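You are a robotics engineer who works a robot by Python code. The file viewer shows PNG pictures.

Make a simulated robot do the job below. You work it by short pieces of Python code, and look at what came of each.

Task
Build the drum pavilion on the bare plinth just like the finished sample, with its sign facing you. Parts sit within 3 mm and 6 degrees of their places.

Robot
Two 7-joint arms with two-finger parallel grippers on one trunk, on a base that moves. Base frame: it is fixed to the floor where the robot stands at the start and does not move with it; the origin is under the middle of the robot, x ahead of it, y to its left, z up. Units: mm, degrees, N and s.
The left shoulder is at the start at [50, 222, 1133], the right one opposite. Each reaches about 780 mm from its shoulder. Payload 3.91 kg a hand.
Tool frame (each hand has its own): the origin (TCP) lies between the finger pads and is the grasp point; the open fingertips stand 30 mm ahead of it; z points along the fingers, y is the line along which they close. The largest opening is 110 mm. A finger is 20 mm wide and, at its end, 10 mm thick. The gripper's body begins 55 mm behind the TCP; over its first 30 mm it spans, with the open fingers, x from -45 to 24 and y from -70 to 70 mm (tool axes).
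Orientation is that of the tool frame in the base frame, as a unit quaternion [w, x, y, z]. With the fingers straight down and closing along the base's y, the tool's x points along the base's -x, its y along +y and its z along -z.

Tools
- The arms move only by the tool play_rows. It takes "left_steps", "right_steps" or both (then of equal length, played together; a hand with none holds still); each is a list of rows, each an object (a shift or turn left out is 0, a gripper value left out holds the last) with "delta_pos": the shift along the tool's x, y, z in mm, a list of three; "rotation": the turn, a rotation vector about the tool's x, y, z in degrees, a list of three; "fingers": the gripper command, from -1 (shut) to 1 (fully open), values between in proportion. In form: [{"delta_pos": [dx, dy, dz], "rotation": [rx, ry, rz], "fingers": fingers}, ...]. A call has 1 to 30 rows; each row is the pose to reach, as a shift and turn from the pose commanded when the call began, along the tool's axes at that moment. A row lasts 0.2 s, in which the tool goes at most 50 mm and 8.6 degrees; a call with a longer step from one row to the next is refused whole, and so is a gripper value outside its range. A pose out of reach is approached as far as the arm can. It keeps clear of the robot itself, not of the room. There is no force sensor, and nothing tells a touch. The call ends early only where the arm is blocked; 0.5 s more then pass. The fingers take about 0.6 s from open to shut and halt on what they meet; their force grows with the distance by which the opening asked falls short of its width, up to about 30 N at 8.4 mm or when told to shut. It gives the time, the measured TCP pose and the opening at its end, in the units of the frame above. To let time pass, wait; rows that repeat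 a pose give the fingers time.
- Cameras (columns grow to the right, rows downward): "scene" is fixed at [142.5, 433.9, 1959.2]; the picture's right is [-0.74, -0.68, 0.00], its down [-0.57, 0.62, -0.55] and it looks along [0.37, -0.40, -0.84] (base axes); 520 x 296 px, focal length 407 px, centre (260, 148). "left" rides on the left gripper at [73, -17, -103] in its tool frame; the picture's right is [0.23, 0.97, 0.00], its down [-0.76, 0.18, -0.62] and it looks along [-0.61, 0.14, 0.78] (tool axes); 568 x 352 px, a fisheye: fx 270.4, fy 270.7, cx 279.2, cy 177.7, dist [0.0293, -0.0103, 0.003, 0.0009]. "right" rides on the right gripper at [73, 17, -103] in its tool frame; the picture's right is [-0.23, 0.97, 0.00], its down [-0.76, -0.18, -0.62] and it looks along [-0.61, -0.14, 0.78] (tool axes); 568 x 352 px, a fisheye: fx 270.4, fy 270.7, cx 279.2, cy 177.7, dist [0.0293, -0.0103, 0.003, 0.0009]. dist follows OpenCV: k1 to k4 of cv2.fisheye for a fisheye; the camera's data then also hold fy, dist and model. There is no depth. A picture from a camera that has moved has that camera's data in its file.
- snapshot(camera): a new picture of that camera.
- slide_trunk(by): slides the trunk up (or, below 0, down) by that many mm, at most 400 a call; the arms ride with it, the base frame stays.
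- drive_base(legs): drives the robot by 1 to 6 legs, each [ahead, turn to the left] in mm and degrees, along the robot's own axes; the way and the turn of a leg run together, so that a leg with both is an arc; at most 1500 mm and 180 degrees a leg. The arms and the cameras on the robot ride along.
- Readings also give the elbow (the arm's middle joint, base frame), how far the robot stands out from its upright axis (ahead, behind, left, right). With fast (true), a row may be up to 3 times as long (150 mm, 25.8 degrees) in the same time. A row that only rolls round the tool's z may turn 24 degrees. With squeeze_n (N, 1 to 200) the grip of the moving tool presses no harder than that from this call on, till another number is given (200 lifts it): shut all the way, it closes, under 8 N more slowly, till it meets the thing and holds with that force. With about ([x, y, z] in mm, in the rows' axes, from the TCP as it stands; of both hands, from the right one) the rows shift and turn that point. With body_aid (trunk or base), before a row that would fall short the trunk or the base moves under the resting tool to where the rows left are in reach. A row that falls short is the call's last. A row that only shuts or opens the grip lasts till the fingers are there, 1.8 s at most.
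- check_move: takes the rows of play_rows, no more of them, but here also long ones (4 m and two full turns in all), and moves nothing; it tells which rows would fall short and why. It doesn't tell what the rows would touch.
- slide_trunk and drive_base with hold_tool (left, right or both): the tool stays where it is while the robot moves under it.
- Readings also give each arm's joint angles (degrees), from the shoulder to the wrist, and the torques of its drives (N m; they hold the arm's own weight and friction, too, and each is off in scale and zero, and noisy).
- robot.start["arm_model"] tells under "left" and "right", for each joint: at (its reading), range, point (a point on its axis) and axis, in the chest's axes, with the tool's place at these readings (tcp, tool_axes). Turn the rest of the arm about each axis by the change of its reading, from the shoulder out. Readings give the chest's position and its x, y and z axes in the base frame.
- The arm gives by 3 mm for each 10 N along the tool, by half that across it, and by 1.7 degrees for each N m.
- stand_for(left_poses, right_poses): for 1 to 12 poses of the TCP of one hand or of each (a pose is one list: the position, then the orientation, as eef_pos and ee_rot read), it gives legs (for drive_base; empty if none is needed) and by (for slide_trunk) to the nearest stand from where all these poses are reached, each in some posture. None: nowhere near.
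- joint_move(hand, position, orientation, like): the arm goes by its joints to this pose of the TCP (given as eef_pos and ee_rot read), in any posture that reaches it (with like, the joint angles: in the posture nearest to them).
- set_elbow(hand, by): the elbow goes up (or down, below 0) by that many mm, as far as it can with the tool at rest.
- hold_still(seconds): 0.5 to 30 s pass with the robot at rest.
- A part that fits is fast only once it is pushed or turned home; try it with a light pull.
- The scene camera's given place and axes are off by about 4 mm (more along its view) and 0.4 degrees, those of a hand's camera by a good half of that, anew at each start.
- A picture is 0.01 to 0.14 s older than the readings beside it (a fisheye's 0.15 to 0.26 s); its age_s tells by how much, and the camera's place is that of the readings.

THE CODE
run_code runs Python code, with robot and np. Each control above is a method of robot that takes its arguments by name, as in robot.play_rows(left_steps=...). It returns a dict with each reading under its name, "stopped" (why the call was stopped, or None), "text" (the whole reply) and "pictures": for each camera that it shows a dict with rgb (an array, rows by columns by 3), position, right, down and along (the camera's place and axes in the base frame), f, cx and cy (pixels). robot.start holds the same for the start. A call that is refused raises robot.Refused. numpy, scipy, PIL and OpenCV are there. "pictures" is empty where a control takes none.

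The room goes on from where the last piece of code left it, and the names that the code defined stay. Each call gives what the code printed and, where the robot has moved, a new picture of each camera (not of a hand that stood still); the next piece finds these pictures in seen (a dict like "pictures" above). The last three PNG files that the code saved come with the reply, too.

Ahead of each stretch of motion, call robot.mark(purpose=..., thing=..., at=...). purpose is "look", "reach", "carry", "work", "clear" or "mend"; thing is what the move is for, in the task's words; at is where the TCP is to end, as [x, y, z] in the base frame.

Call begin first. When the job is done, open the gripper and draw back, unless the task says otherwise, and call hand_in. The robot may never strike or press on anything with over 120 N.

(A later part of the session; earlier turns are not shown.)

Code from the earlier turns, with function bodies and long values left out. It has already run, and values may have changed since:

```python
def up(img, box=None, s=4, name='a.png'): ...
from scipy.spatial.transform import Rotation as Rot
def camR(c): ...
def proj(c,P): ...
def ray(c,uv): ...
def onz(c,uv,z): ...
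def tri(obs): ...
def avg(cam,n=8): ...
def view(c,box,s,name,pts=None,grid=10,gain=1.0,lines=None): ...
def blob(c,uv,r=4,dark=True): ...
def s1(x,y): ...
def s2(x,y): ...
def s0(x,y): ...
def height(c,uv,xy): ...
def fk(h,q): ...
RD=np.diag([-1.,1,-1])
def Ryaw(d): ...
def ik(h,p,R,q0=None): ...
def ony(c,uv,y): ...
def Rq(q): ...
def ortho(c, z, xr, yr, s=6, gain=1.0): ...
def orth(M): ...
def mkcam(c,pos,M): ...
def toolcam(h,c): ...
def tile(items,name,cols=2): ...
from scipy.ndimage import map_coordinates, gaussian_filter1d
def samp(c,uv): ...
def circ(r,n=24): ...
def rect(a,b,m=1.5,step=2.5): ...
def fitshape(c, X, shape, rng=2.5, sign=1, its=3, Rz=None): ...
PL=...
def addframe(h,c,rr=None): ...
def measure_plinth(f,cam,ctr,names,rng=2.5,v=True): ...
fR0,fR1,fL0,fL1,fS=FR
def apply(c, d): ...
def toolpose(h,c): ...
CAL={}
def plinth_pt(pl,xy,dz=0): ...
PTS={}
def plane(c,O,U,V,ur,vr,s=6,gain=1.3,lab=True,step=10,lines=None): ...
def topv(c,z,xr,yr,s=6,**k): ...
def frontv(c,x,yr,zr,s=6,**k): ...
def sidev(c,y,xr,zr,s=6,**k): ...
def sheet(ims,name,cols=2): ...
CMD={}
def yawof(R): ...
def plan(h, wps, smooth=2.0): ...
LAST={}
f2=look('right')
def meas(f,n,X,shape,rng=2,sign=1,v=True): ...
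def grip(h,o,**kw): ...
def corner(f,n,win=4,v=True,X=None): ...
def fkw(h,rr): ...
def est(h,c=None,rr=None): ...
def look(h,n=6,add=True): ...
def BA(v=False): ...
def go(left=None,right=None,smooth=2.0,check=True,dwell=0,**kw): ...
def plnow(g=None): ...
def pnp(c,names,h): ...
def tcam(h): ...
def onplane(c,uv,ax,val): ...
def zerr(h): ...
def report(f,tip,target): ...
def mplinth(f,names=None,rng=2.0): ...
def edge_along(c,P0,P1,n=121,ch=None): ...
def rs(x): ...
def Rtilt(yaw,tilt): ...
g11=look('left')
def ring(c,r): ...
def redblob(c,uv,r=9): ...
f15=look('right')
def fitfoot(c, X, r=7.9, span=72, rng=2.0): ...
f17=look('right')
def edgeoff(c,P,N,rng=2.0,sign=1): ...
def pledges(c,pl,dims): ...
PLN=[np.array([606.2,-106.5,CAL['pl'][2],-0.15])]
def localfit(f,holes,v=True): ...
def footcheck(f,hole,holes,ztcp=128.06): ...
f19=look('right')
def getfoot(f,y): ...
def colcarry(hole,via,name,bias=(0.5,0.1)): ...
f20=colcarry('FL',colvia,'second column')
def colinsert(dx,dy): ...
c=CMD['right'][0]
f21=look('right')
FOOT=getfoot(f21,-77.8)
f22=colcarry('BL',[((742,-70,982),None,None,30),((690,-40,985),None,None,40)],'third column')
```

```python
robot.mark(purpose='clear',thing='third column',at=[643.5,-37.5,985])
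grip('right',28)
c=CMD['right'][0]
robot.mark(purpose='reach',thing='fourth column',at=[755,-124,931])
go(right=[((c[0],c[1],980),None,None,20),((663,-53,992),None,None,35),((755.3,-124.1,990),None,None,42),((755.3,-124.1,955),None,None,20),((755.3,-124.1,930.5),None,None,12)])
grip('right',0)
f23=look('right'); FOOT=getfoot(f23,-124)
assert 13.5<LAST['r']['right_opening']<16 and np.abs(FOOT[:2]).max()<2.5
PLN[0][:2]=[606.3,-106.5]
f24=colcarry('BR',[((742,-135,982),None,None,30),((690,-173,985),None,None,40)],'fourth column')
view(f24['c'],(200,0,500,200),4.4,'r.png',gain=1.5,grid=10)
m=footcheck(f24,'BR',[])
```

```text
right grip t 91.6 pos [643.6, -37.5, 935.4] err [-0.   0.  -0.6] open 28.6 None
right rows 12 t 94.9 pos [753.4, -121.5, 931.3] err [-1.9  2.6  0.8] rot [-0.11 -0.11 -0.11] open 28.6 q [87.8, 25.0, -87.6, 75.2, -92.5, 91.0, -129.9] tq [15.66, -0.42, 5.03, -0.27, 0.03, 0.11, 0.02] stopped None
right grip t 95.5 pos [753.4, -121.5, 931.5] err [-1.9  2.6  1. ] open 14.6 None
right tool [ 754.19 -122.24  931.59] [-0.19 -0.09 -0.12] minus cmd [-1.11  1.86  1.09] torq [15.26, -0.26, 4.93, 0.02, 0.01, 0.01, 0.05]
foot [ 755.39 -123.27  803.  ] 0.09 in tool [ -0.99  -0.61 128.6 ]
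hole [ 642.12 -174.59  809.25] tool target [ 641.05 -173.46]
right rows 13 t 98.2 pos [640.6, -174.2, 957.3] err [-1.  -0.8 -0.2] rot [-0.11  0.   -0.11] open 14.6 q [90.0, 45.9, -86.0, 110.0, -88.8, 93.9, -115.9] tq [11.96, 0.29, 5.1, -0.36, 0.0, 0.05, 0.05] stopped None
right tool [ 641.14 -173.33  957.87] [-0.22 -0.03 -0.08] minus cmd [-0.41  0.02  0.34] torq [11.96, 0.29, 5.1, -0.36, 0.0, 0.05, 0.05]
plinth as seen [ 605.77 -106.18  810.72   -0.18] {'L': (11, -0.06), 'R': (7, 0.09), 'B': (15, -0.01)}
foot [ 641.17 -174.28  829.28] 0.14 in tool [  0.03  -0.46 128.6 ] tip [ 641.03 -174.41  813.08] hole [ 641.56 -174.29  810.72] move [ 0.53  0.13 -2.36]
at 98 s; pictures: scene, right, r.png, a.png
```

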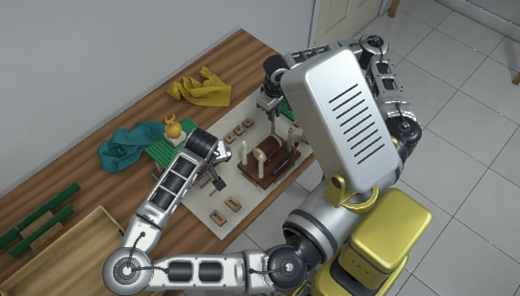

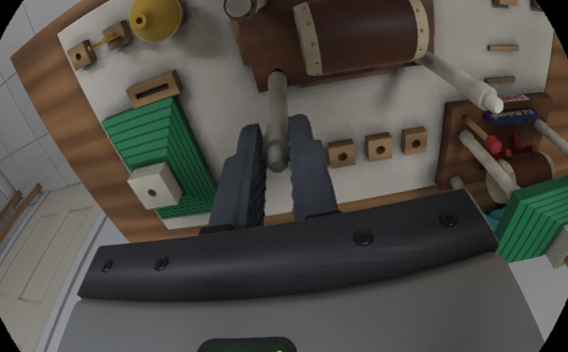

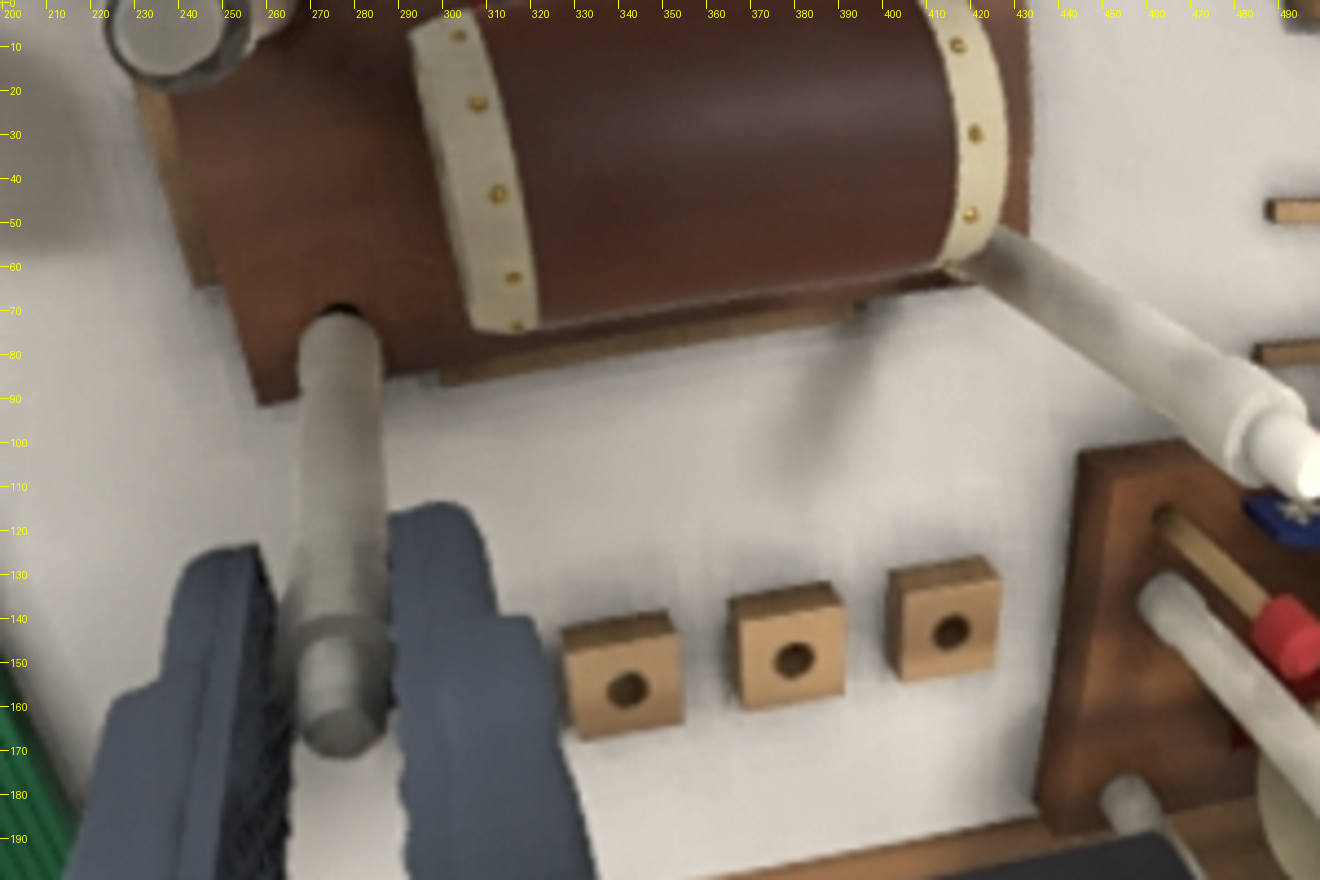

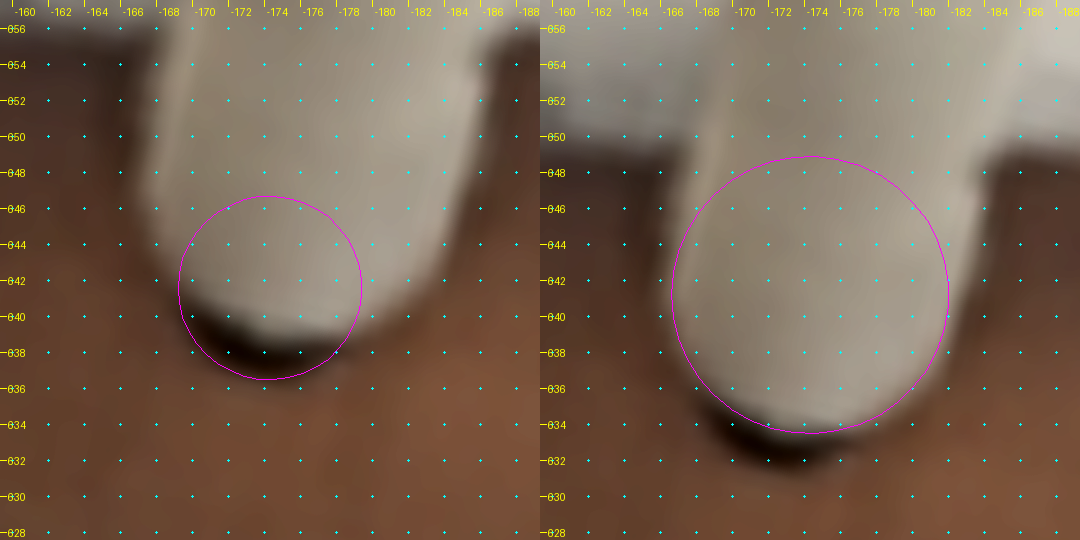

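```python
ok=colinsert(0.3,0.0)
f25=look('right',add=False)
```

```text
right rows 4 t 99.5 pos [642.7, -172.6, 948.0] err [0.8 0.8 0.5] rot [-0.23 -0.11 -0.11] open 14.6 q [88.9, 45.6, -86.6, 109.7, -90.0, 93.0, -115.9] tq [11.39, 0.38, 4.82, 0.04, -0.05, -0.1, 0.09] stopped None
zerr 0.5626598253534212
right rows 4 t 100.4 pos [642.3, -173.4, 937.6] err [ 0.4 -0.   0.8] rot [-0.11  0.   -0.11] open 14.6 q [87.8, 45.9, -87.2, 110.0, -91.2, 91.9, -116.0] tq [11.38, 0.53, 4.86, 0.14, -0.07, -0.09, 0.09] stopped None
zerr 1.2176082301892848 [ 642.11 -172.88  938.06]
right tool [ 642.11 -172.88  938.06] [-0.25 -0.01 -0.08] minus cmd [0.26 0.47 1.22] torq [11.38, 0.53, 4.86, 0.14, -0.07, -0.09, 0.09]
at 100 s; pictures: scene, right
```

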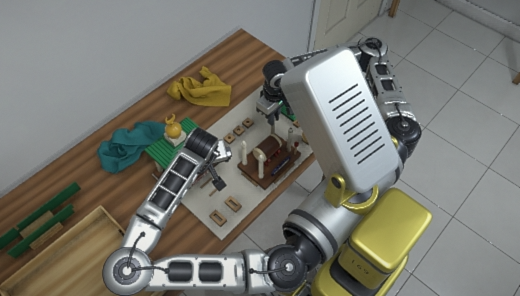

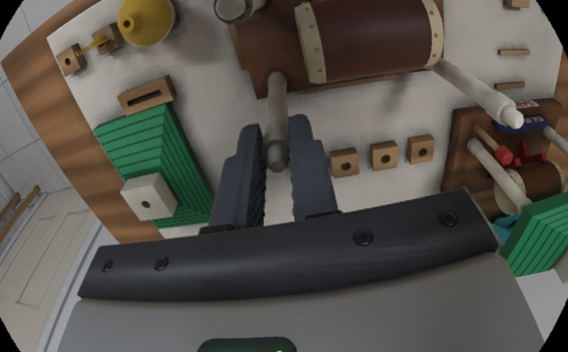

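```python
robot.mark(purpose='clear',thing='fourth column',at=[642,-173.5,985])
grip('right',28)
c=CMD['right'][0]
robot.mark(purpose='reach',thing='roof',at=[722.4,-339.5,857])
go(right=[((c[0],c[1],980),None,None,20),((655,-205,995),-10,35,35),((722.4,-339.5,935),-90,68,40),((722.4,-339.5,890),None,None,17)],dwell=2)
f26=look('right'); gl=look('left'); fs=look('scene',add=False)
view(f26['c'],(60,0,520,230),2.8,'r.png',gain=1.4,grid=20)
view(gl['c'],(20,0,200,150),7,'l.png',gain=1.3,grid=10)
view(fs['c'],(230,110,315,200),11,'s.png',gain=1.4)
```

```text
right grip t 101.0 pos [642.2, -173.4, 937.4] err [ 0.3 -0.   0.6] open 27.6 None
right rows 21 t 105.3 pos [722.7, -338.7, 891.3] err [0.3 0.8 1.3] rot [  0.     0.13 -89.76] open 67.6 q [81.0, 55.2, -86.2, 83.0, -94.6, 86.0, -62.4] tq [12.52, 1.06, 5.1, 0.37, -0.02, 0.03, 0.06] stopped None
right tool [ 722.38 -339.27  890.74] [ -0.07   0.13 -89.81] minus cmd [-0.02  0.23  0.74] torq [12.52, 1.06, 5.1, 0.37, -0.02, 0.03, 0.06]
left tool [ 616.18  131.99 1054.06] [ -5.44 -19.58 -29.72] minus cmd [ 1.18  1.99 -0.94] torq [10.65, -1.36, 5.34, -1.45, -0.12, -0.28, 0.03]
at 105 s; pictures: scene, right, r.png, l.png, s.png
```

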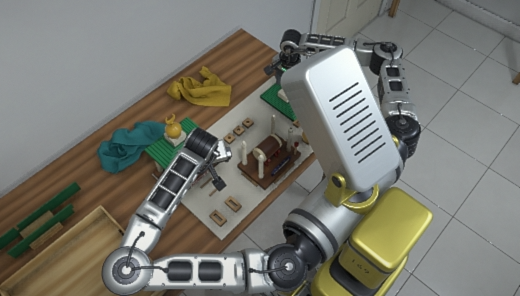

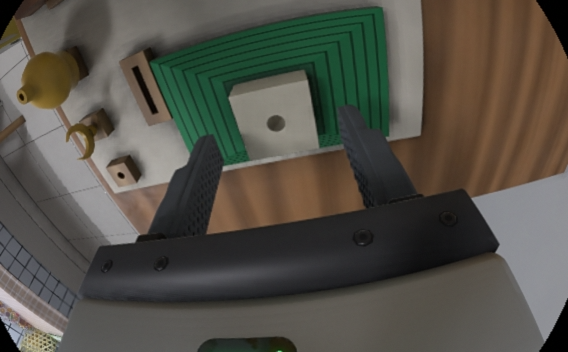

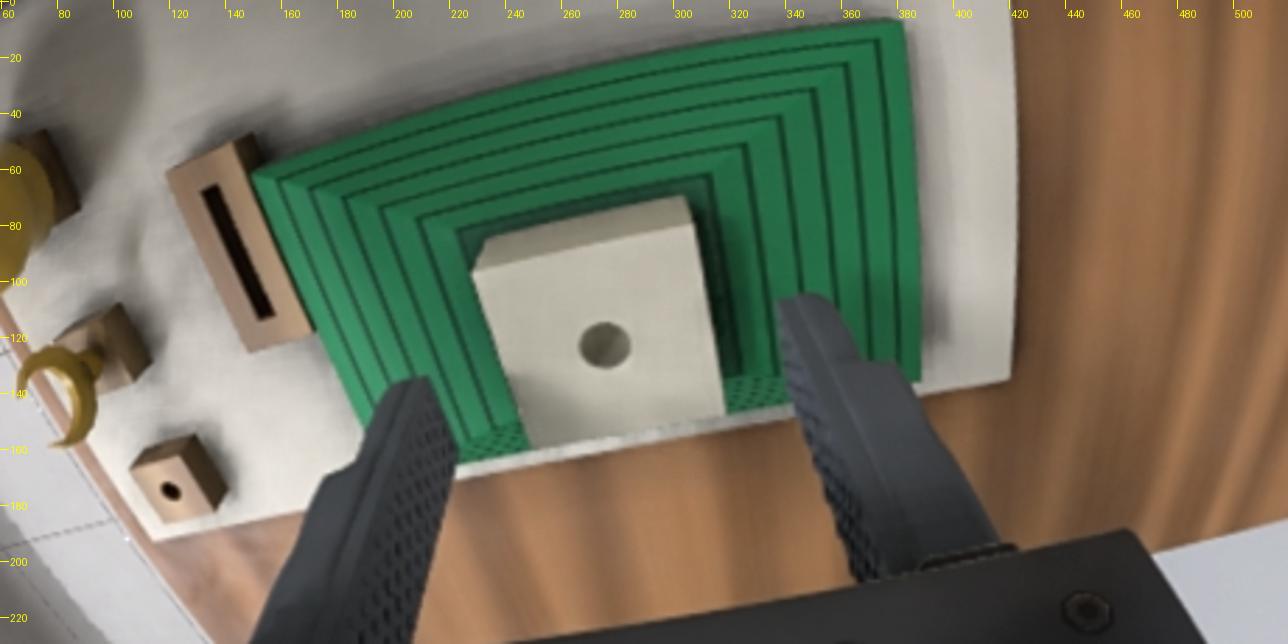

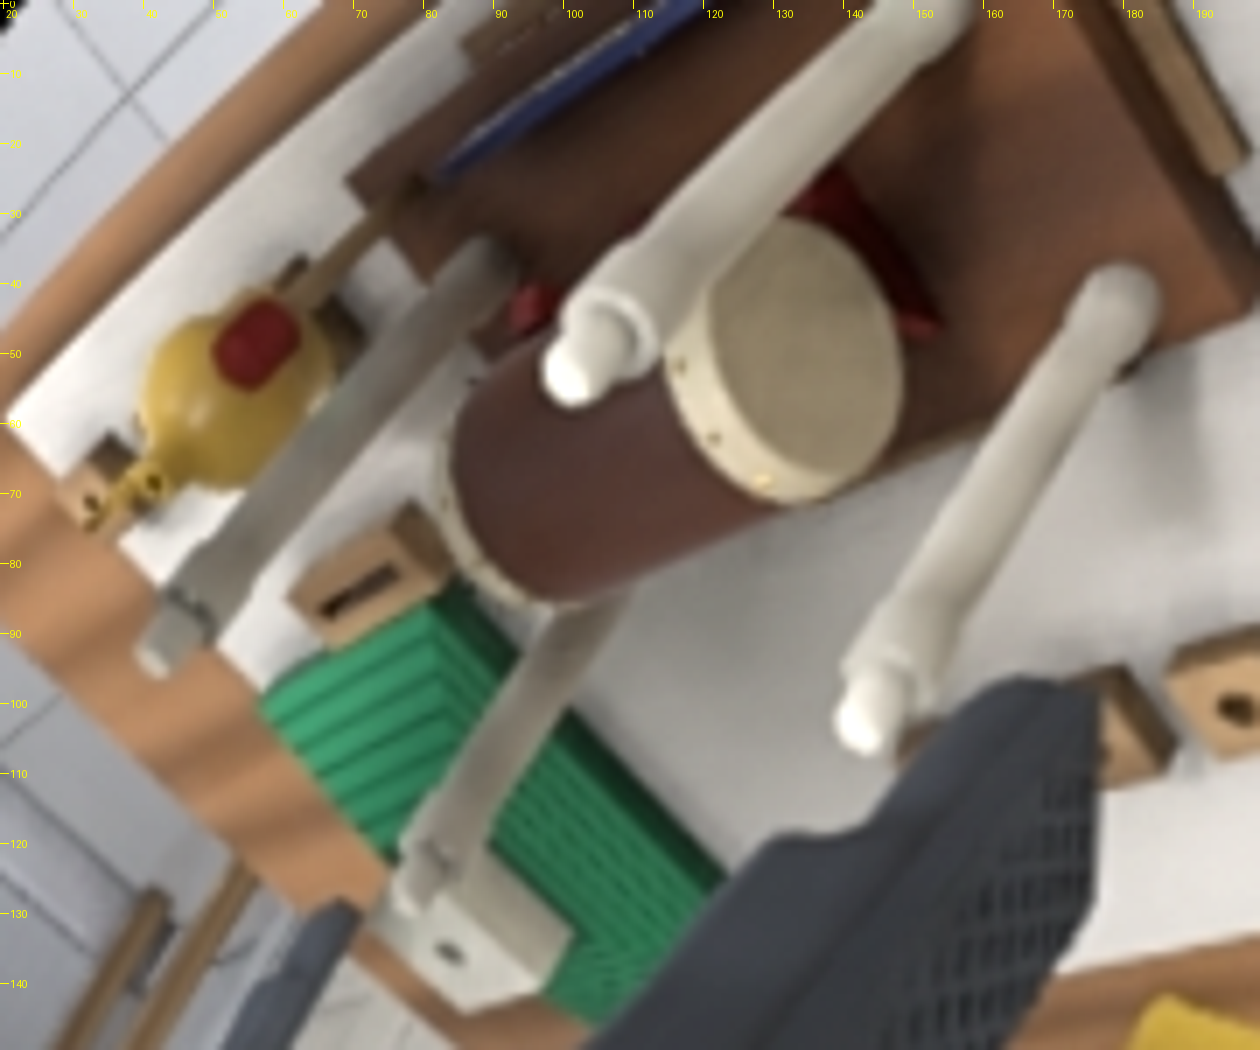

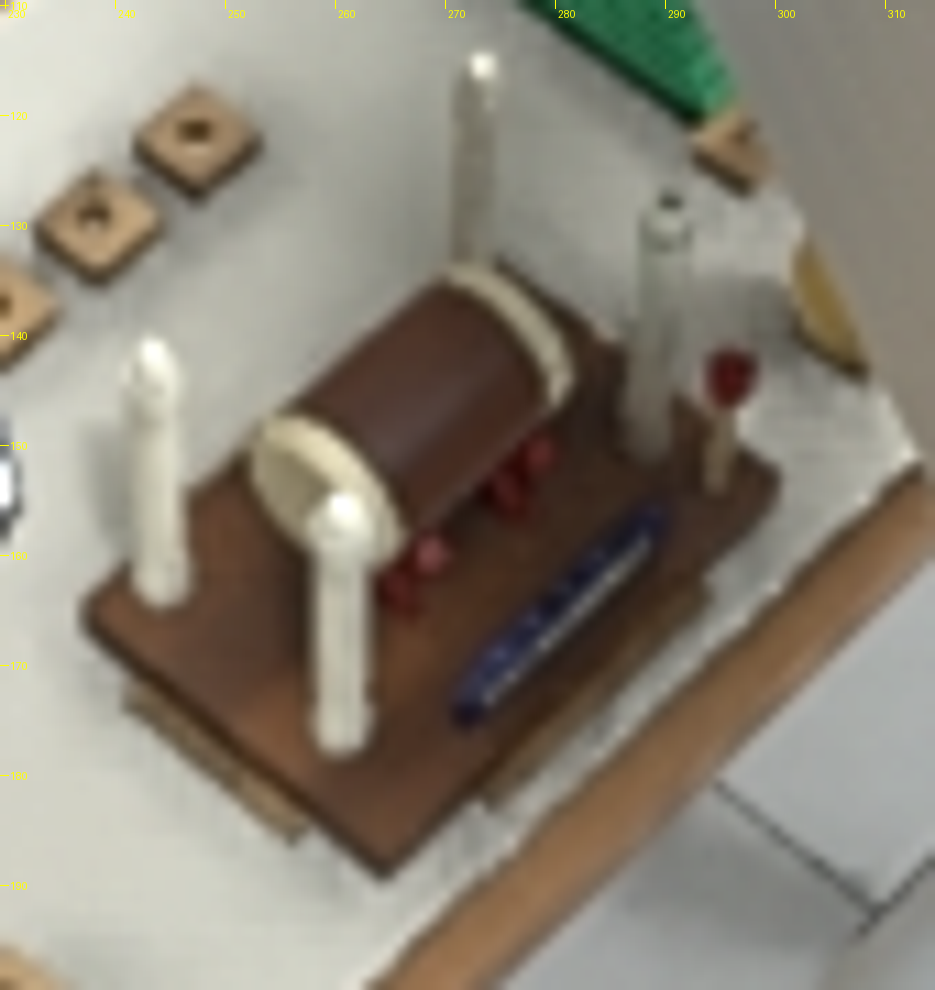

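```python
meas(f26,'_roofhole',PTS['_roofhole'],circ(5.2),2); meas(f26,'_dometop',PTS['_dometop'],circ(3),1.5); corner(f26,'matBR'); corner(f26,'matFR',3)
meas(gl,'_roofhole',PTS['_roofhole'],circ(5),3); gl['obs']['_dometop']=blob(gl['c'],(41.4,68.5),2); gl['obs']['matFR']=(20.2,59.3)
for f in (f17,f20,f24,f22):
    for n,sh in (('_roofhole',circ(5.1)),('_dometop',circ(3))):
        uv=proj(f['cam'],PTS[n])[0]
        if 15<uv[0] and 8<uv[1]<215:
            Y,g,e=fitshape(f['cam'],PTS[n],sh,rng=2,its=4)
            if e<.22 and abs(g)<.6: f['obs'][n]=proj(f['cam'],Y)[0]
BA()
tops={'FL':[(gl,(100.7,54)),(fs,(260.4,155.6)),(f22,(233,4.5))],'BL':[(gl,(142.2,103.5)),(fs,(243.2,141.8)),(f24,(498.2,106))],'FR':[(gl,(41.7,94)),(fs,(290.5,127.7)),(f24,(236.5,5.5))],'BR':[(gl,(77.7,127.7)),(fs,(273.3,115.5))]}
fs['cam']=apply(fs['c'],CAL['scene'])
for k,o in tops.items(): print(k,tri([(f['cam'],np.array(uv)) for f,uv in o]),[onz(f['cam'],uv,934.7)[0][:2] for f,uv in o],'nominal',plinth_pt(PLN[0],PL[k][0])[:2])
print(f26['tool'][0],PTS['_roofhole'])
sheet([topv(f26['cam'],846.8,(690,755),(-372,-307),9,gain=1.1,step=5),topv(f26['cam'],800.8,(625,820),(-400,-280),4,gain=1.3,step=10)],'a.png',2)
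```

```text
right _roofhole [ 721.63 -338.72  847.46] 0.24 0.07
right _dometop [ 554.82 -260.98  855.26] -0.27 0.12
matBR [420.65 135.42] [420.18 134.72]
matFR [115.34 192.31] [114.3  192.98]
left _roofhole [ 720.52 -337.77  847.46] -0.3 0.28
L [ 3.39  0.63  0.84 -0.25  0.01 -0.34] R [ 0.87 -1.03  2.32 -0.26  0.15  0.17] plinth [ 607.56 -106.38  809.21   -0.12] now [ 606.11 -106.22  809.21   -0.5 ] cost 176.9 628
FL (array([570.45, -38.11, 934.79]), [array([ 0.4, -0.4]), array([ 0.2, -0.3]), array([ 1.6, -0.5])]) [array([570.61, -38.96]), array([570.24, -36.89]), array([570.46, -38.84])] nominal [570.48 -38.41]
BL (array([642.06, -37.75, 934.99]), [array([ 0.3, -0.2]), array([ 0.1, -0.1]), array([ 0.2, -0.2])]) [array([642.34, -38.56]), array([642.01, -37.44]), array([642.36, -37.61])] nominal [642.48 -38.59]
FR (array([ 570.41, -174.27,  935.72]), [array([-0.3,  0.1]), array([-0.1,  0.2]), array([-0.6,  1. ])]) [array([ 570.79, -175.27]), array([ 571.16, -175.7 ]), array([ 570.06, -174.07])] nominal [ 570.12 -174.41]
BR (array([ 642.5 , -175.33,  933.61]), [array([0. , 0.1]), array([0., 0.])]) [array([ 641.69, -173.3 ]), array([ 642.08, -174.7 ])] nominal [ 642.12 -174.59]
[ 722.71 -339.54  890.83] [ 722.01 -339.07  847.52]
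at 105 s; pictures: a.png
```

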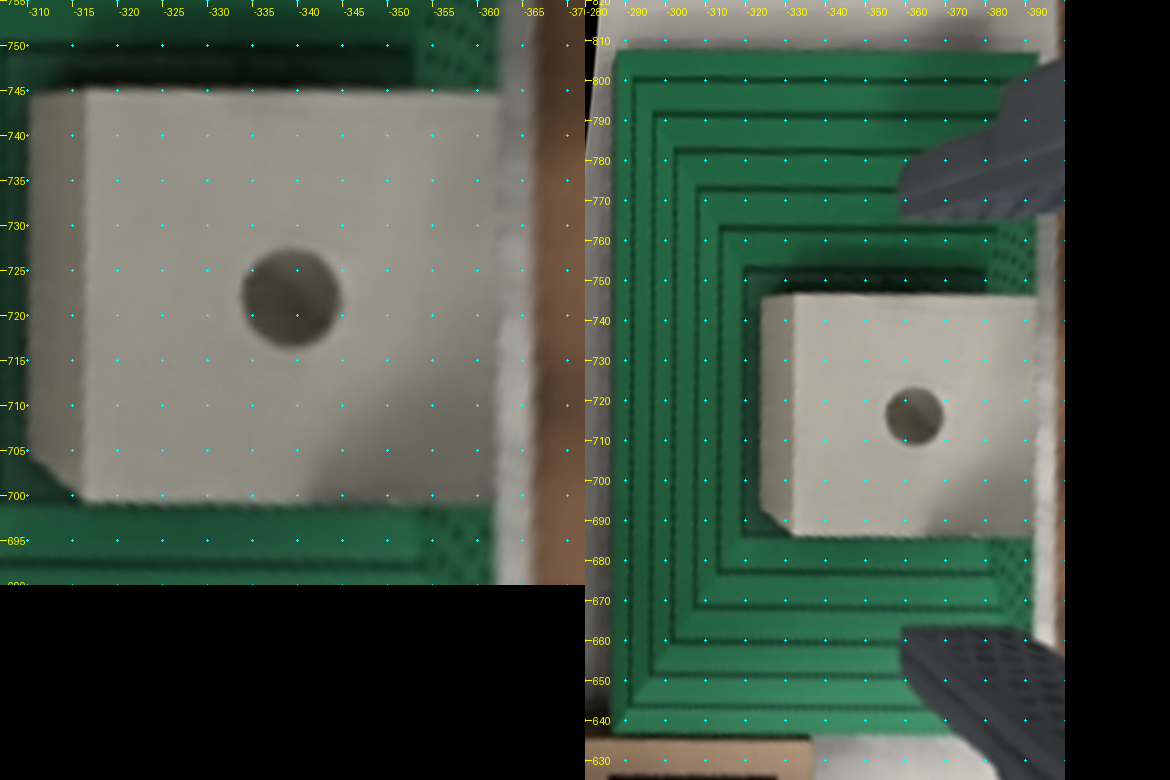

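```python
go(right=[((721.9,-339.2,857.2),-90.3,60,14)],smooth=1.5)
grip('right',20)
f27=look('right'); corner(f27,'matBR'); corner(f27,'matFR',3); meas(f27,'_dometop',PTS['_dometop'],circ(3),1.5)
BA(); print(f27['tool'][0],yawof(f27['tool'][1]))
view(f27['c'],(60,0,520,230),2.8,'r.png',gain=1.4,grid=20)
```

```text
right rows 4 t 106.5 pos [723.8, -339.9, 856.9] err [ 1.9 -0.7 -0.3] rot [ -0.     0.13 -90.16] open 59.4 q [80.1, 54.5, -90.5, 81.9, -94.5, 80.9, -62.1] tq [12.38, 0.85, 4.97, 0.0, -0.07, -0.03, 0.05] stopped None
right grip t 107.1 pos [723.7, -339.8, 857.4] err [ 1.8 -0.6  0.2] open 45.6 None
right tool [ 722.34 -339.72  857.65] [ -0.13   0.12 -90.17] minus cmd [ 0.44 -0.52  0.45] torq [12.25, 0.84, 5.19, -0.27, 0.01, -0.08, 0.0]
matBR [436.73 154.15] [436.71 154.57]
matFR [103.23 213.51] [103.17 214.61]
right _dometop [ 555.09 -261.15  855.04] 0.0 nan
L [ 3.39  0.64  0.86 -0.25  0.01 -0.34] R [ 0.87 -1.01  2.34 -0.25  0.15  0.17] plinth [ 607.57 -106.4   809.19   -0.12] now [ 606.11 -106.22  809.19   -0.5 ] cost 180.3 640
[ 722.3  -339.61  857.53] [ -0.1    0.14 -90.16]
at 107 s; pictures: scene, right, r.png
```

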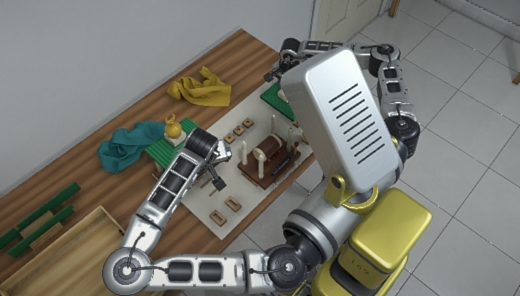

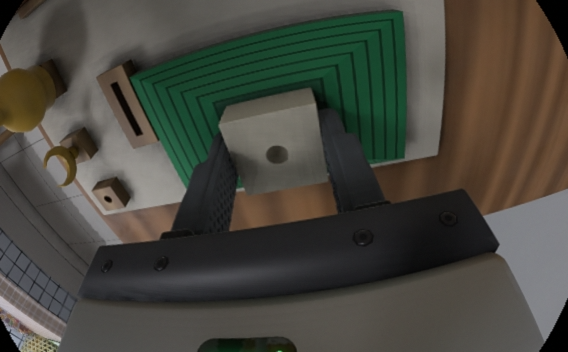

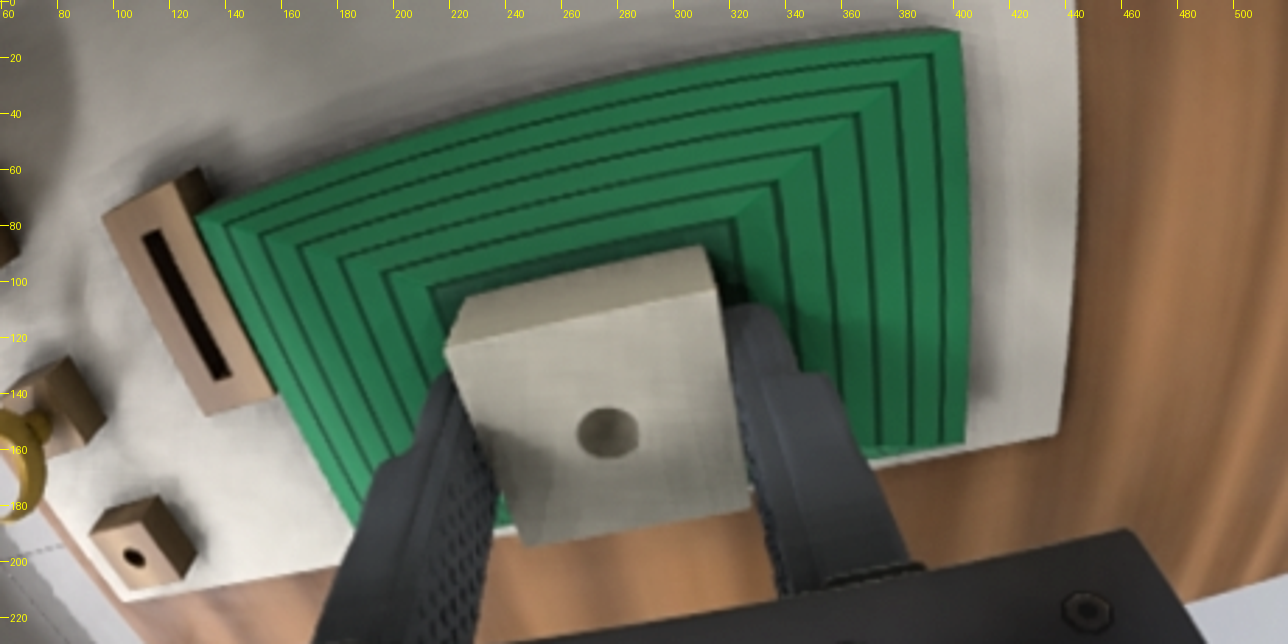

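```python
f27['obs'].pop('_dometop',None)
def incam(h,f): return apply(toolcam(h,f['c']),CAL[h])
def roofpose(f,zb=10.3):
    tc=incam('right',f); tc.pop('_f',None); tc['rgb']=f['c']['rgb']
    X,g,e=fitshape(tc,(0,0,zb),circ(5.3),rng=2,its=4); print('hole in tool',X,round(g,2),round(e,2))
    ze=zb+46.5
    for nm,P,N,ax in (('end+',np.c_[np.linspace(-40,45,20),np.full(20,85.7),np.full(20,ze)],(0,1,0),0),('front',np.c_[np.full(30,51.5),np.linspace(-80,80,30),np.full(30,ze)],(1,0,0),1)):
        t=np.linspace(-2.5,2.5,41); Q=P[:,None]+np.array(N)*t[None,:,None]; I=samp(tc,proj(tc,Q.reshape(-1,3)).reshape(len(P),41,2))
        gr=I[...,1]-(I[...,0]+I[...,2])/2; G=gaussian_filter1d(-np.gradient(gr,axis=1),2,axis=1); W=np.clip(G-.6*G.max(1,keepdims=True),0,None); d=(W*t).sum(1)/W.sum(1)
        k=np.polyfit(P[:,ax],d,1); print(nm,'offset',round(k[1],2),'slope deg',round(np.degrees(k[0]),2),'rms',round(np.std(d-np.polyval(k,P[:,ax])),2))
    return X
RH=roofpose(f27)
R=Rot.from_rotvec([-0.18,0.0,0],degrees=True).as_matrix()@RD
T=np.array([606.3,-106.4])-(R@[RH[0],RH[1],70])[:2]; print(T)
robot.mark(purpose='carry',thing='roof',at=[*T,994.9])
c=CMD['right'][0]; cx,cy=T+[0.5,0.1]
go(right=[((c[0]+.5,c[1]-.3,885),None,None,15),((716,-332,1000),-70,None,36),((690,-285,1040),-45,None,36),((cx,cy,1042),-0.1,None,38),((cx,cy,1020),None,None,12),((cx,cy,1009.5),None,None,6)],dwell=2)
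f28=look('right'); gl2=look('left',add=False); fs2=look('scene',add=False)
roofpose(f28)
view(f28['c'],(60,0,520,230),2.8,'r.png',gain=1.4,grid=20)
view(gl2['c'],(10,0,190,150),7,'l.png',gain=1.3,grid=10)
view(fs2['c'],(220,100,315,200),10,'s.png',gain=1.4)
```

```text
hole in tool [ 0.04  0.03 10.3 ] 0.13 0.12
end+ offset -0.14 slope deg 0.05 rms 0.05
front offset 0.43 slope deg -0.15 rms 0.06
[ 606.34 -106.21]
right rows 22 t 111.6 pos [606.4, -106.6, 1009.0] err [-0.4 -0.5 -0.5] rot [-0.23  0.   -0.34] open 45.6 q [94.9, 35.4, -81.4, 112.6, -81.9, 99.2, -101.7] tq [12.82, -0.54, 5.44, -0.99, 0.02, 0.05, 0.05] stopped None
right tool [ 607.27 -106.08 1009.3 ] [-0.18 -0.02 -0.29] minus cmd [ 0.42  0.03 -0.2 ] torq [12.82, -0.54, 5.44, -0.99, 0.02, 0.05, 0.05]
left tool [ 616.81  132.1  1054.08] [ -5.46 -19.6  -29.71] minus cmd [ 1.81  2.1  -0.92] torq [10.71, -0.94, 5.43, -1.53, -0.16, -0.28, 0.01]
hole in tool [ 0.05  0.08 10.3 ] 0.08 0.07
end+ offset -0.02 slope deg -0.13 rms 0.09
front offset 0.59 slope deg 0.07 rms 0.19
at 112 s; pictures: scene, right, r.png, l.png, s.png
```

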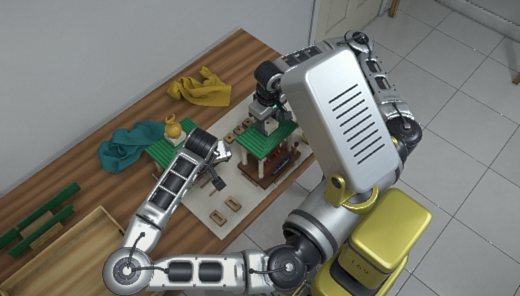

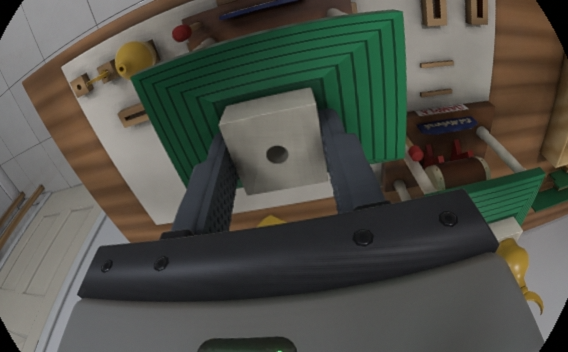

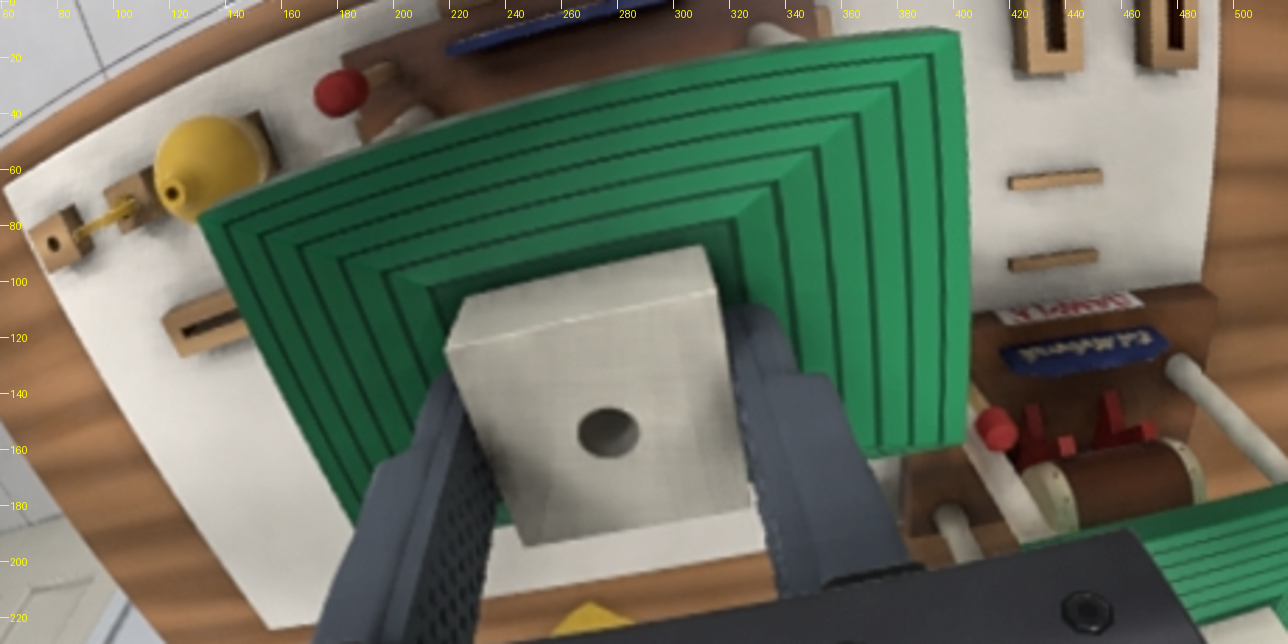

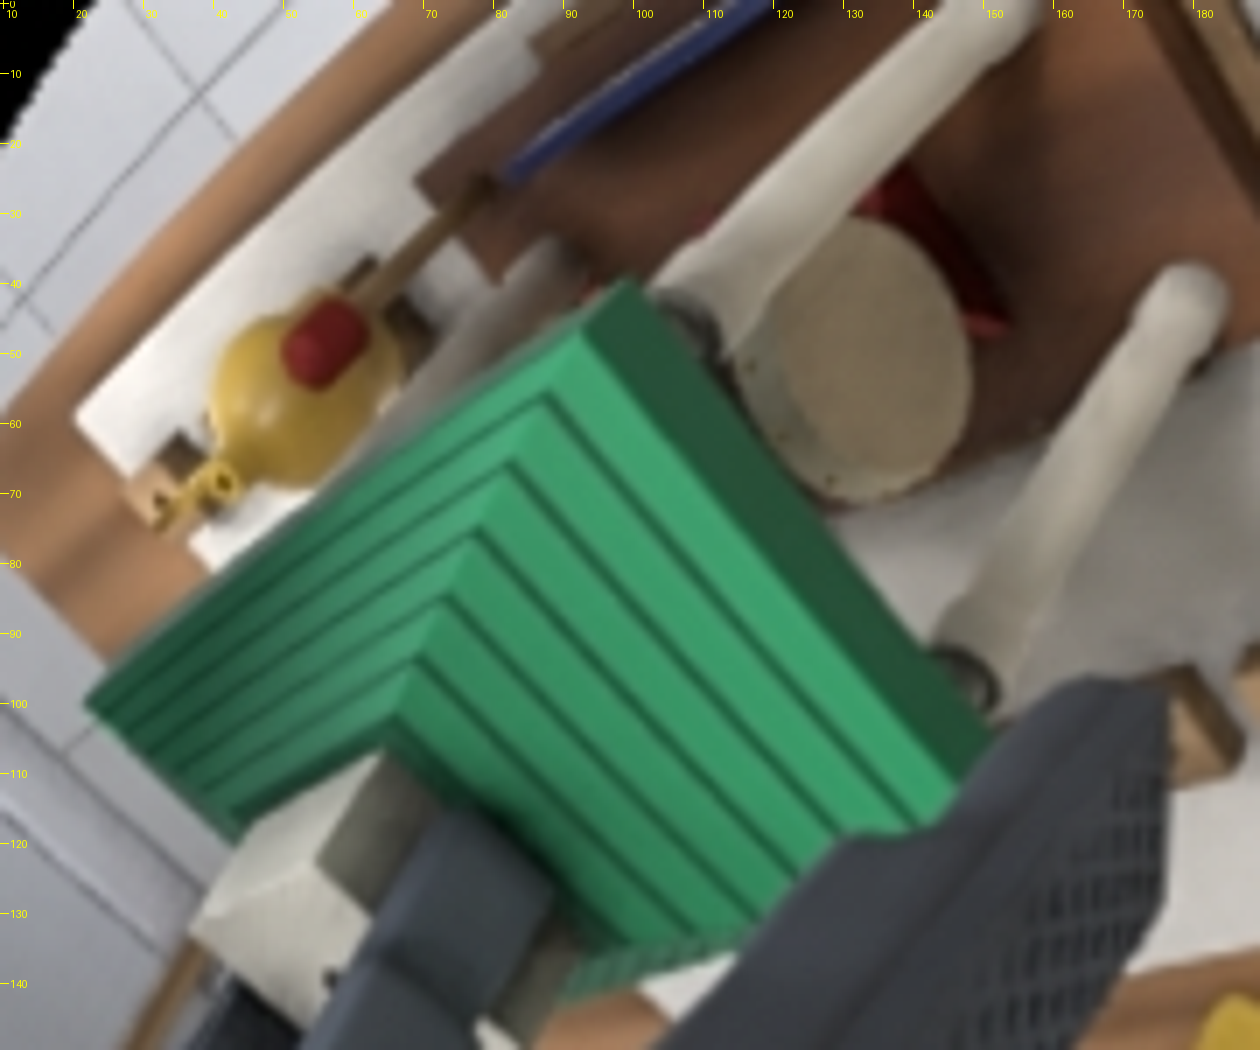

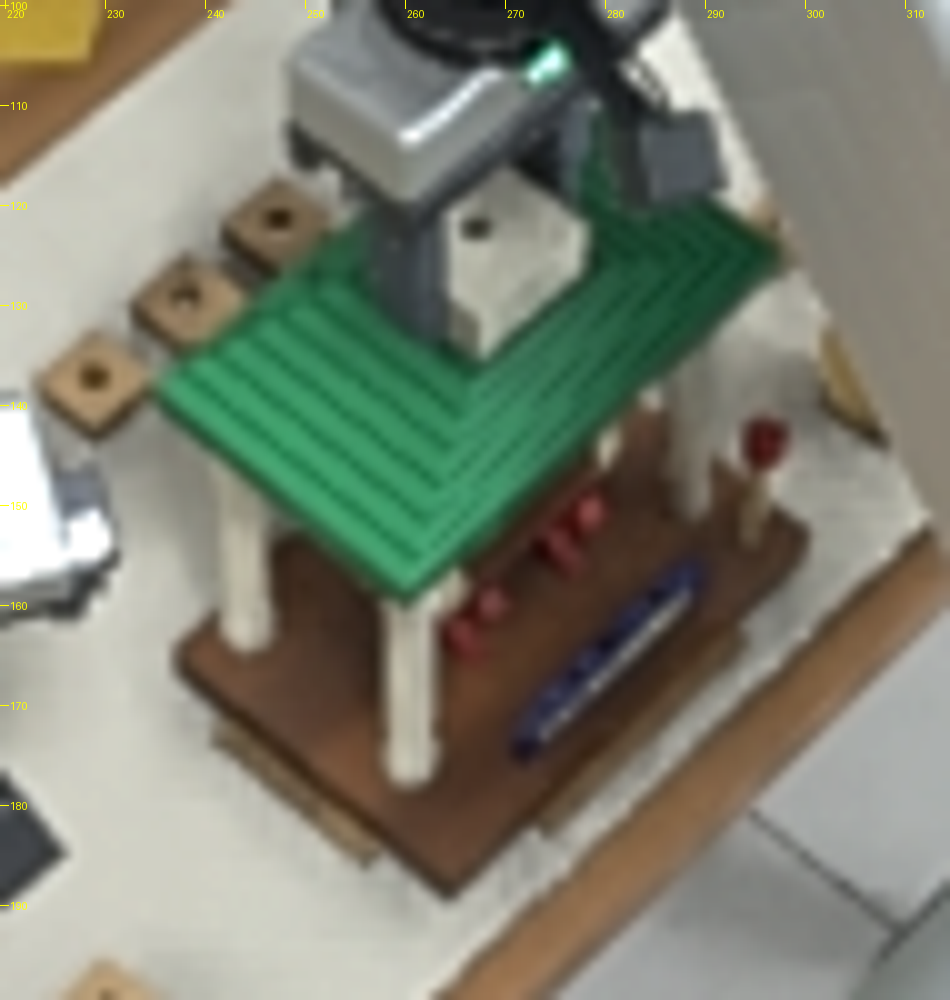

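```python
meas(f28,'_dometop',PTS['_dometop'],circ(3),1.5); corner(f28,'matFR',3); corner(f28,'matBR',3)
for n in ('h1FR','h1FL','h2FR'): corner(f28,n,3)
BA(); p,R=f28['tool']; print('tool',p,yawof(R),f28['d'])
ctr=p+R@[0.05,0.05,70.6]; print('roof underside centre',ctr)
cs=np.array([[52,85.7,56.8],[52,85.7,70.6],[52,-85.7,56.8]]); W=p+cs@R.T
gl2['cam']=gl['cam']
obs=np.array([(92.7,47.5),(99,39.5),(21.3,100)])
print(proj(gl['cam'],W),obs); print([onz(gl['cam'],o,w[2])[0]-w for o,w in zip(obs,W)])
print(localfit(f28,[]))
sheet([topv(f28['cam'],809.2,(520,590),(-205,-5),6.4,gain=1.8,step=10,lines=[ring(plinth_pt(PLN[0],PL[k][0]),7.7) for k in ('FL','FR')]+[ring(plinth_pt(PLN[0],PL['mal'][0]),3.3),[(-196.5,570),(-196.5,531.8),(-16.5,532.2),(-16.5,570)]])],'a.png',1)
```

```text
right _dometop [ 555.15 -261.12  855.01] -0.36 0.12
matFR [60.24 66.19] [60.46 66.77]
matBR [156.04 224.37] [156.01 224.46]
h1FR [427.48  25.95] [427.83  27.9 ]
h1FL [446.42  24.55] [446.99  24.64]
h2FR [470.79  24.52] [470.11  26.46]
L [ 3.41  0.62  0.84 -0.26 -0.   -0.33] R [ 0.87 -0.97  2.28 -0.23  0.15  0.16] plinth [ 607.6  -106.38  809.22   -0.13] now [ 606.13 -106.16  809.22   -0.52] cost 192.2 656
tool [ 606.95 -106.1  1009.14] [-0.19  0.01 -0.24] [-0.11 -0.28 -0.06  0.03  0.01 -0.05]
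roof underside centre [ 606.88 -106.28  938.54]
[[ 93.17  45.31]
 [101.17  36.73]
 [ 21.29  99.63]] [[ 92.7  47.5]
 [ 99.   39.5]
 [ 21.3 100. ]]
[array([ 1.48, -2.22,  0.  ]), array([ 1.13, -4.36,  0.  ]), array([ 0.39, -0.77,  0.  ])]
plinth as seen [ 606.3  -106.5   809.22   -0.15] {}
[ 606.3  -106.5   809.22   -0.15]
at 112 s; pictures: a.png
```

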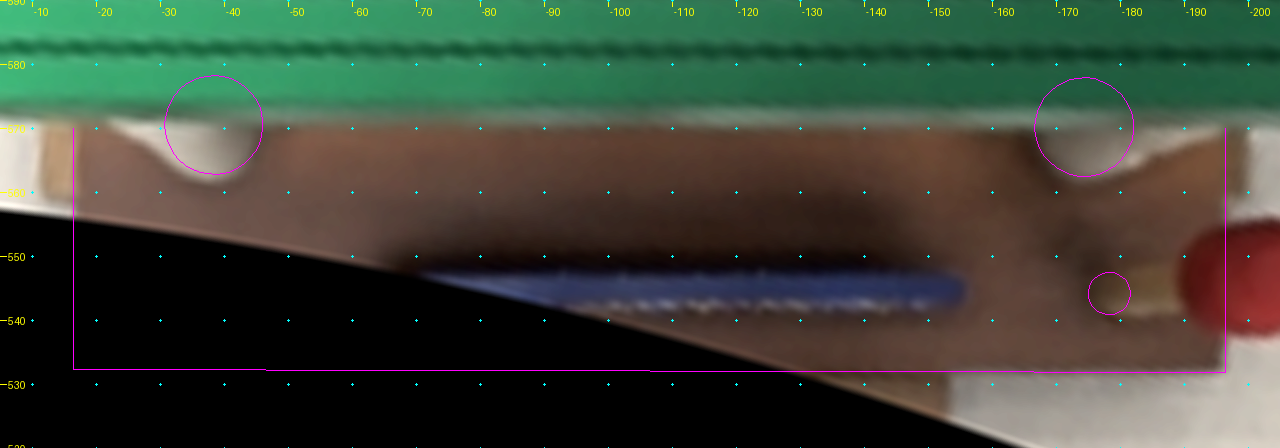

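```python
a_=tri([(f19['cam'],np.array((380,116.5))),(g11['cam'],np.array((223,148.7))),(fL1['cam'],np.array((151,171)))]); print('sample eave top FR',a_)
b_=tri([(f19['cam'],np.array((371,104))),(g11['cam'],np.array((224.5,141.3))),(fL1['cam'],np.array((155.7,163)))]); print('sample eave bottom FR',b_)
print('sample eave top FL',tri([(fR1['cam'],np.array((530,136))),(fL1['cam'],np.array((295.6,197.5)))]))
print('loose eave top',tri([(f26['cam'],np.array((382,7.3))),(f2['cam'],np.array((507.2,51))),(f15['cam'],np.array((190,135.3)))]),'bottom',tri([(f2['cam'],np.array((497.3,46.2))),(f15['cam'],np.array((192.5,131)))]))
view(g11['c'],(210,30,390,230),5.5,'l.png',gain=1.3,grid=10)
view(f28['c'],(440,150,568,330),6,'r.png',gain=1.3,grid=10)
```

```text
sample eave top FR (array([734.99,  16.21, 937.84]), [array([0.7, 2. ]), array([-0. ,  0.5]), array([ 0.2, -1.2])])
sample eave bottom FR (array([734.36,  16.27, 925.52]), [array([1. , 0.5]), array([ 0.4, -0.4]), array([-0.8, -0. ])])
sample eave top FL (array([736.49, 184.72, 937.4 ]), [array([-0., -0.]), array([-0.,  0.])])
loose eave top (array([ 806.36, -287.77,  802.82]), [array([-0.7, -0.1]), array([-0.2,  0. ]), array([0.1, 0.5])]) bottom (array([ 806.03, -287.53,  791.38]), [array([0.2, 0.4]), array([ 0.2, -0.2])])
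at 112 s; pictures: l.png, r.png
```

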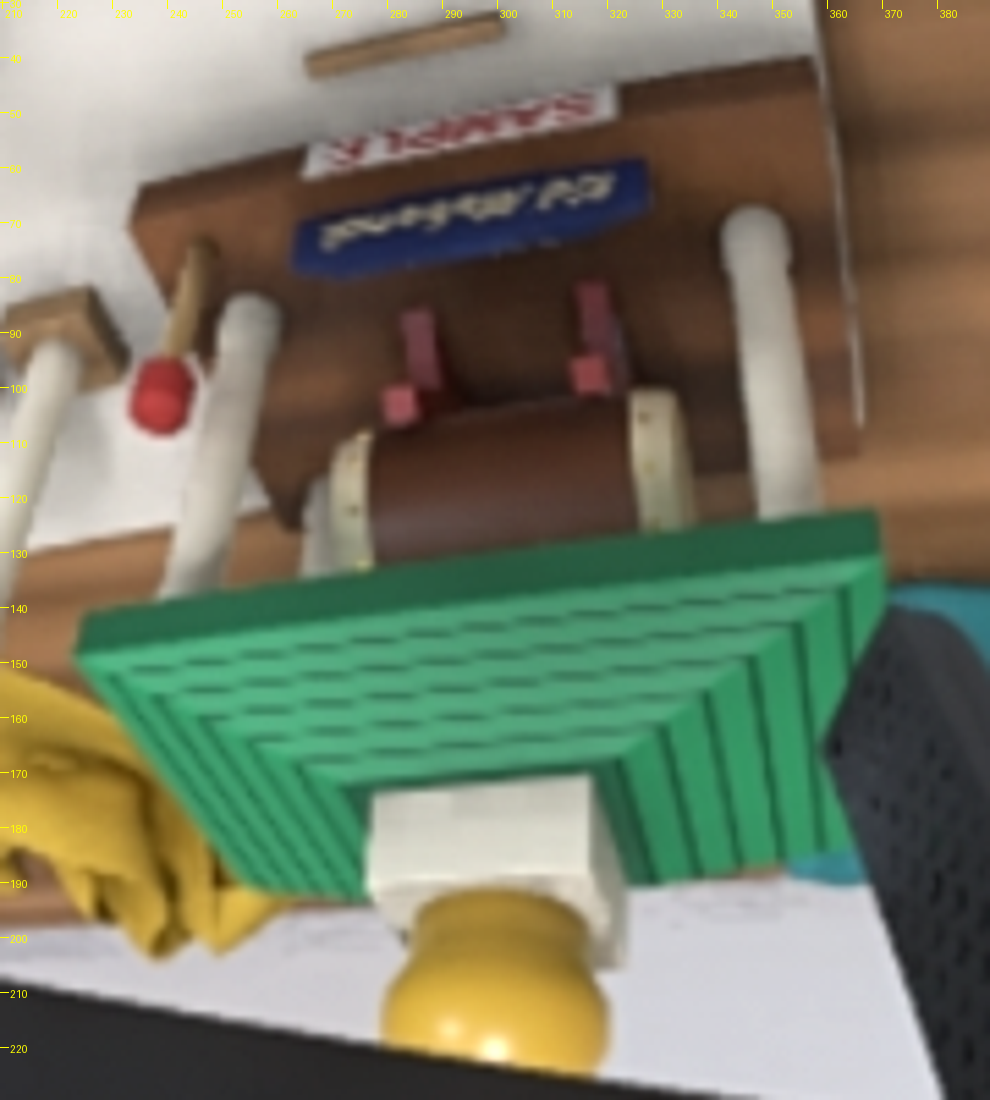

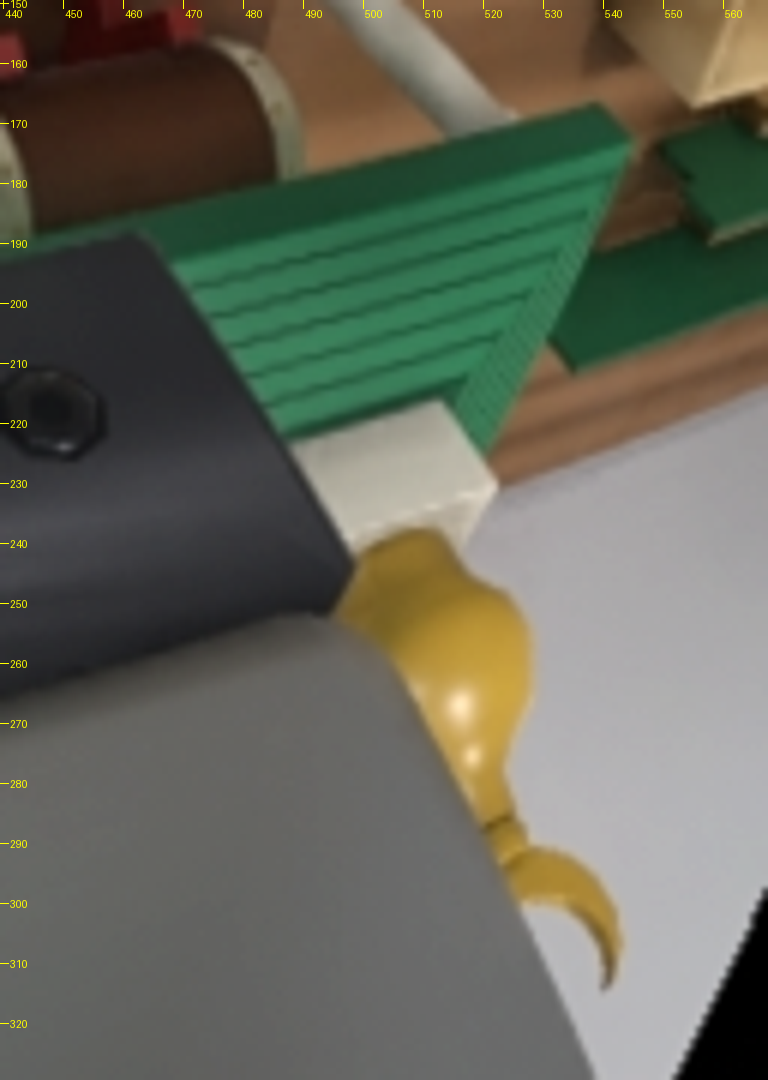

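```python
c=CMD['right'][0]; xy=(c[0]-0.5,c[1]-0.1)
go(right=[((*xy,1005),0.0,None,4),((*xy,997.5),None,None,3)],smooth=1)
e=zerr('right'); print('zerr',e)
if e<1.2:
    go(right=[((*xy,990.3),None,None,3)],smooth=1,dwell=1); print('zerr',zerr('right'),est('right')[0])
f29=look('right',add=False); gl3=look('left',add=False)
roofpose(f29)
view(gl3['c'],(10,0,190,150),7,'l.png',gain=1.3,grid=10)
```

```text
right rows 5 t 113.0 pos [606.0, -106.7, 998.4] err [-0.3 -0.5  0.9] rot [-0.34 -0.11  0.23] open 45.6 q [93.7, 35.7, -82.1, 113.3, -83.3, 98.2, -102.0] tq [12.19, -0.58, 5.29, -1.02, -0.01, 0.01, 0.02] stopped None
zerr 0.8954829416461507
right rows 5 t 114.1 pos [606.2, -107.2, 993.0] err [-0.1 -1.   2.7] rot [-0.23 -0.23  0.23] open 45.6 q [93.0, 35.8, -82.5, 113.6, -84.1, 97.6, -101.9] tq [10.96, -0.62, 4.46, -0.65, 0.08, -0.03, 0.03] stopped None
zerr 2.4861449775327173 [ 606.77 -106.32  992.79]
right tool [ 606.77 -106.32  992.79] [-0.19 -0.13  0.17] minus cmd [ 0.42 -0.11  2.49] torq [10.96, -0.62, 4.46, -0.65, 0.08, -0.03, 0.03]
left tool [ 616.72  132.12 1054.18] [ -5.46 -19.61 -29.71] minus cmd [ 1.72  2.12 -0.82] torq [10.33, -0.66, 5.46, -1.09, -0.15, -0.3, 0.02]
hole in tool [ 0.06  0.1  10.3 ] 0.09 0.08
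end+ offset -0.04 slope deg -0.11 rms 0.07
front offset 0.72 slope deg -0.02 rms 0.24
at 114 s; pictures: scene, right, l.png
```

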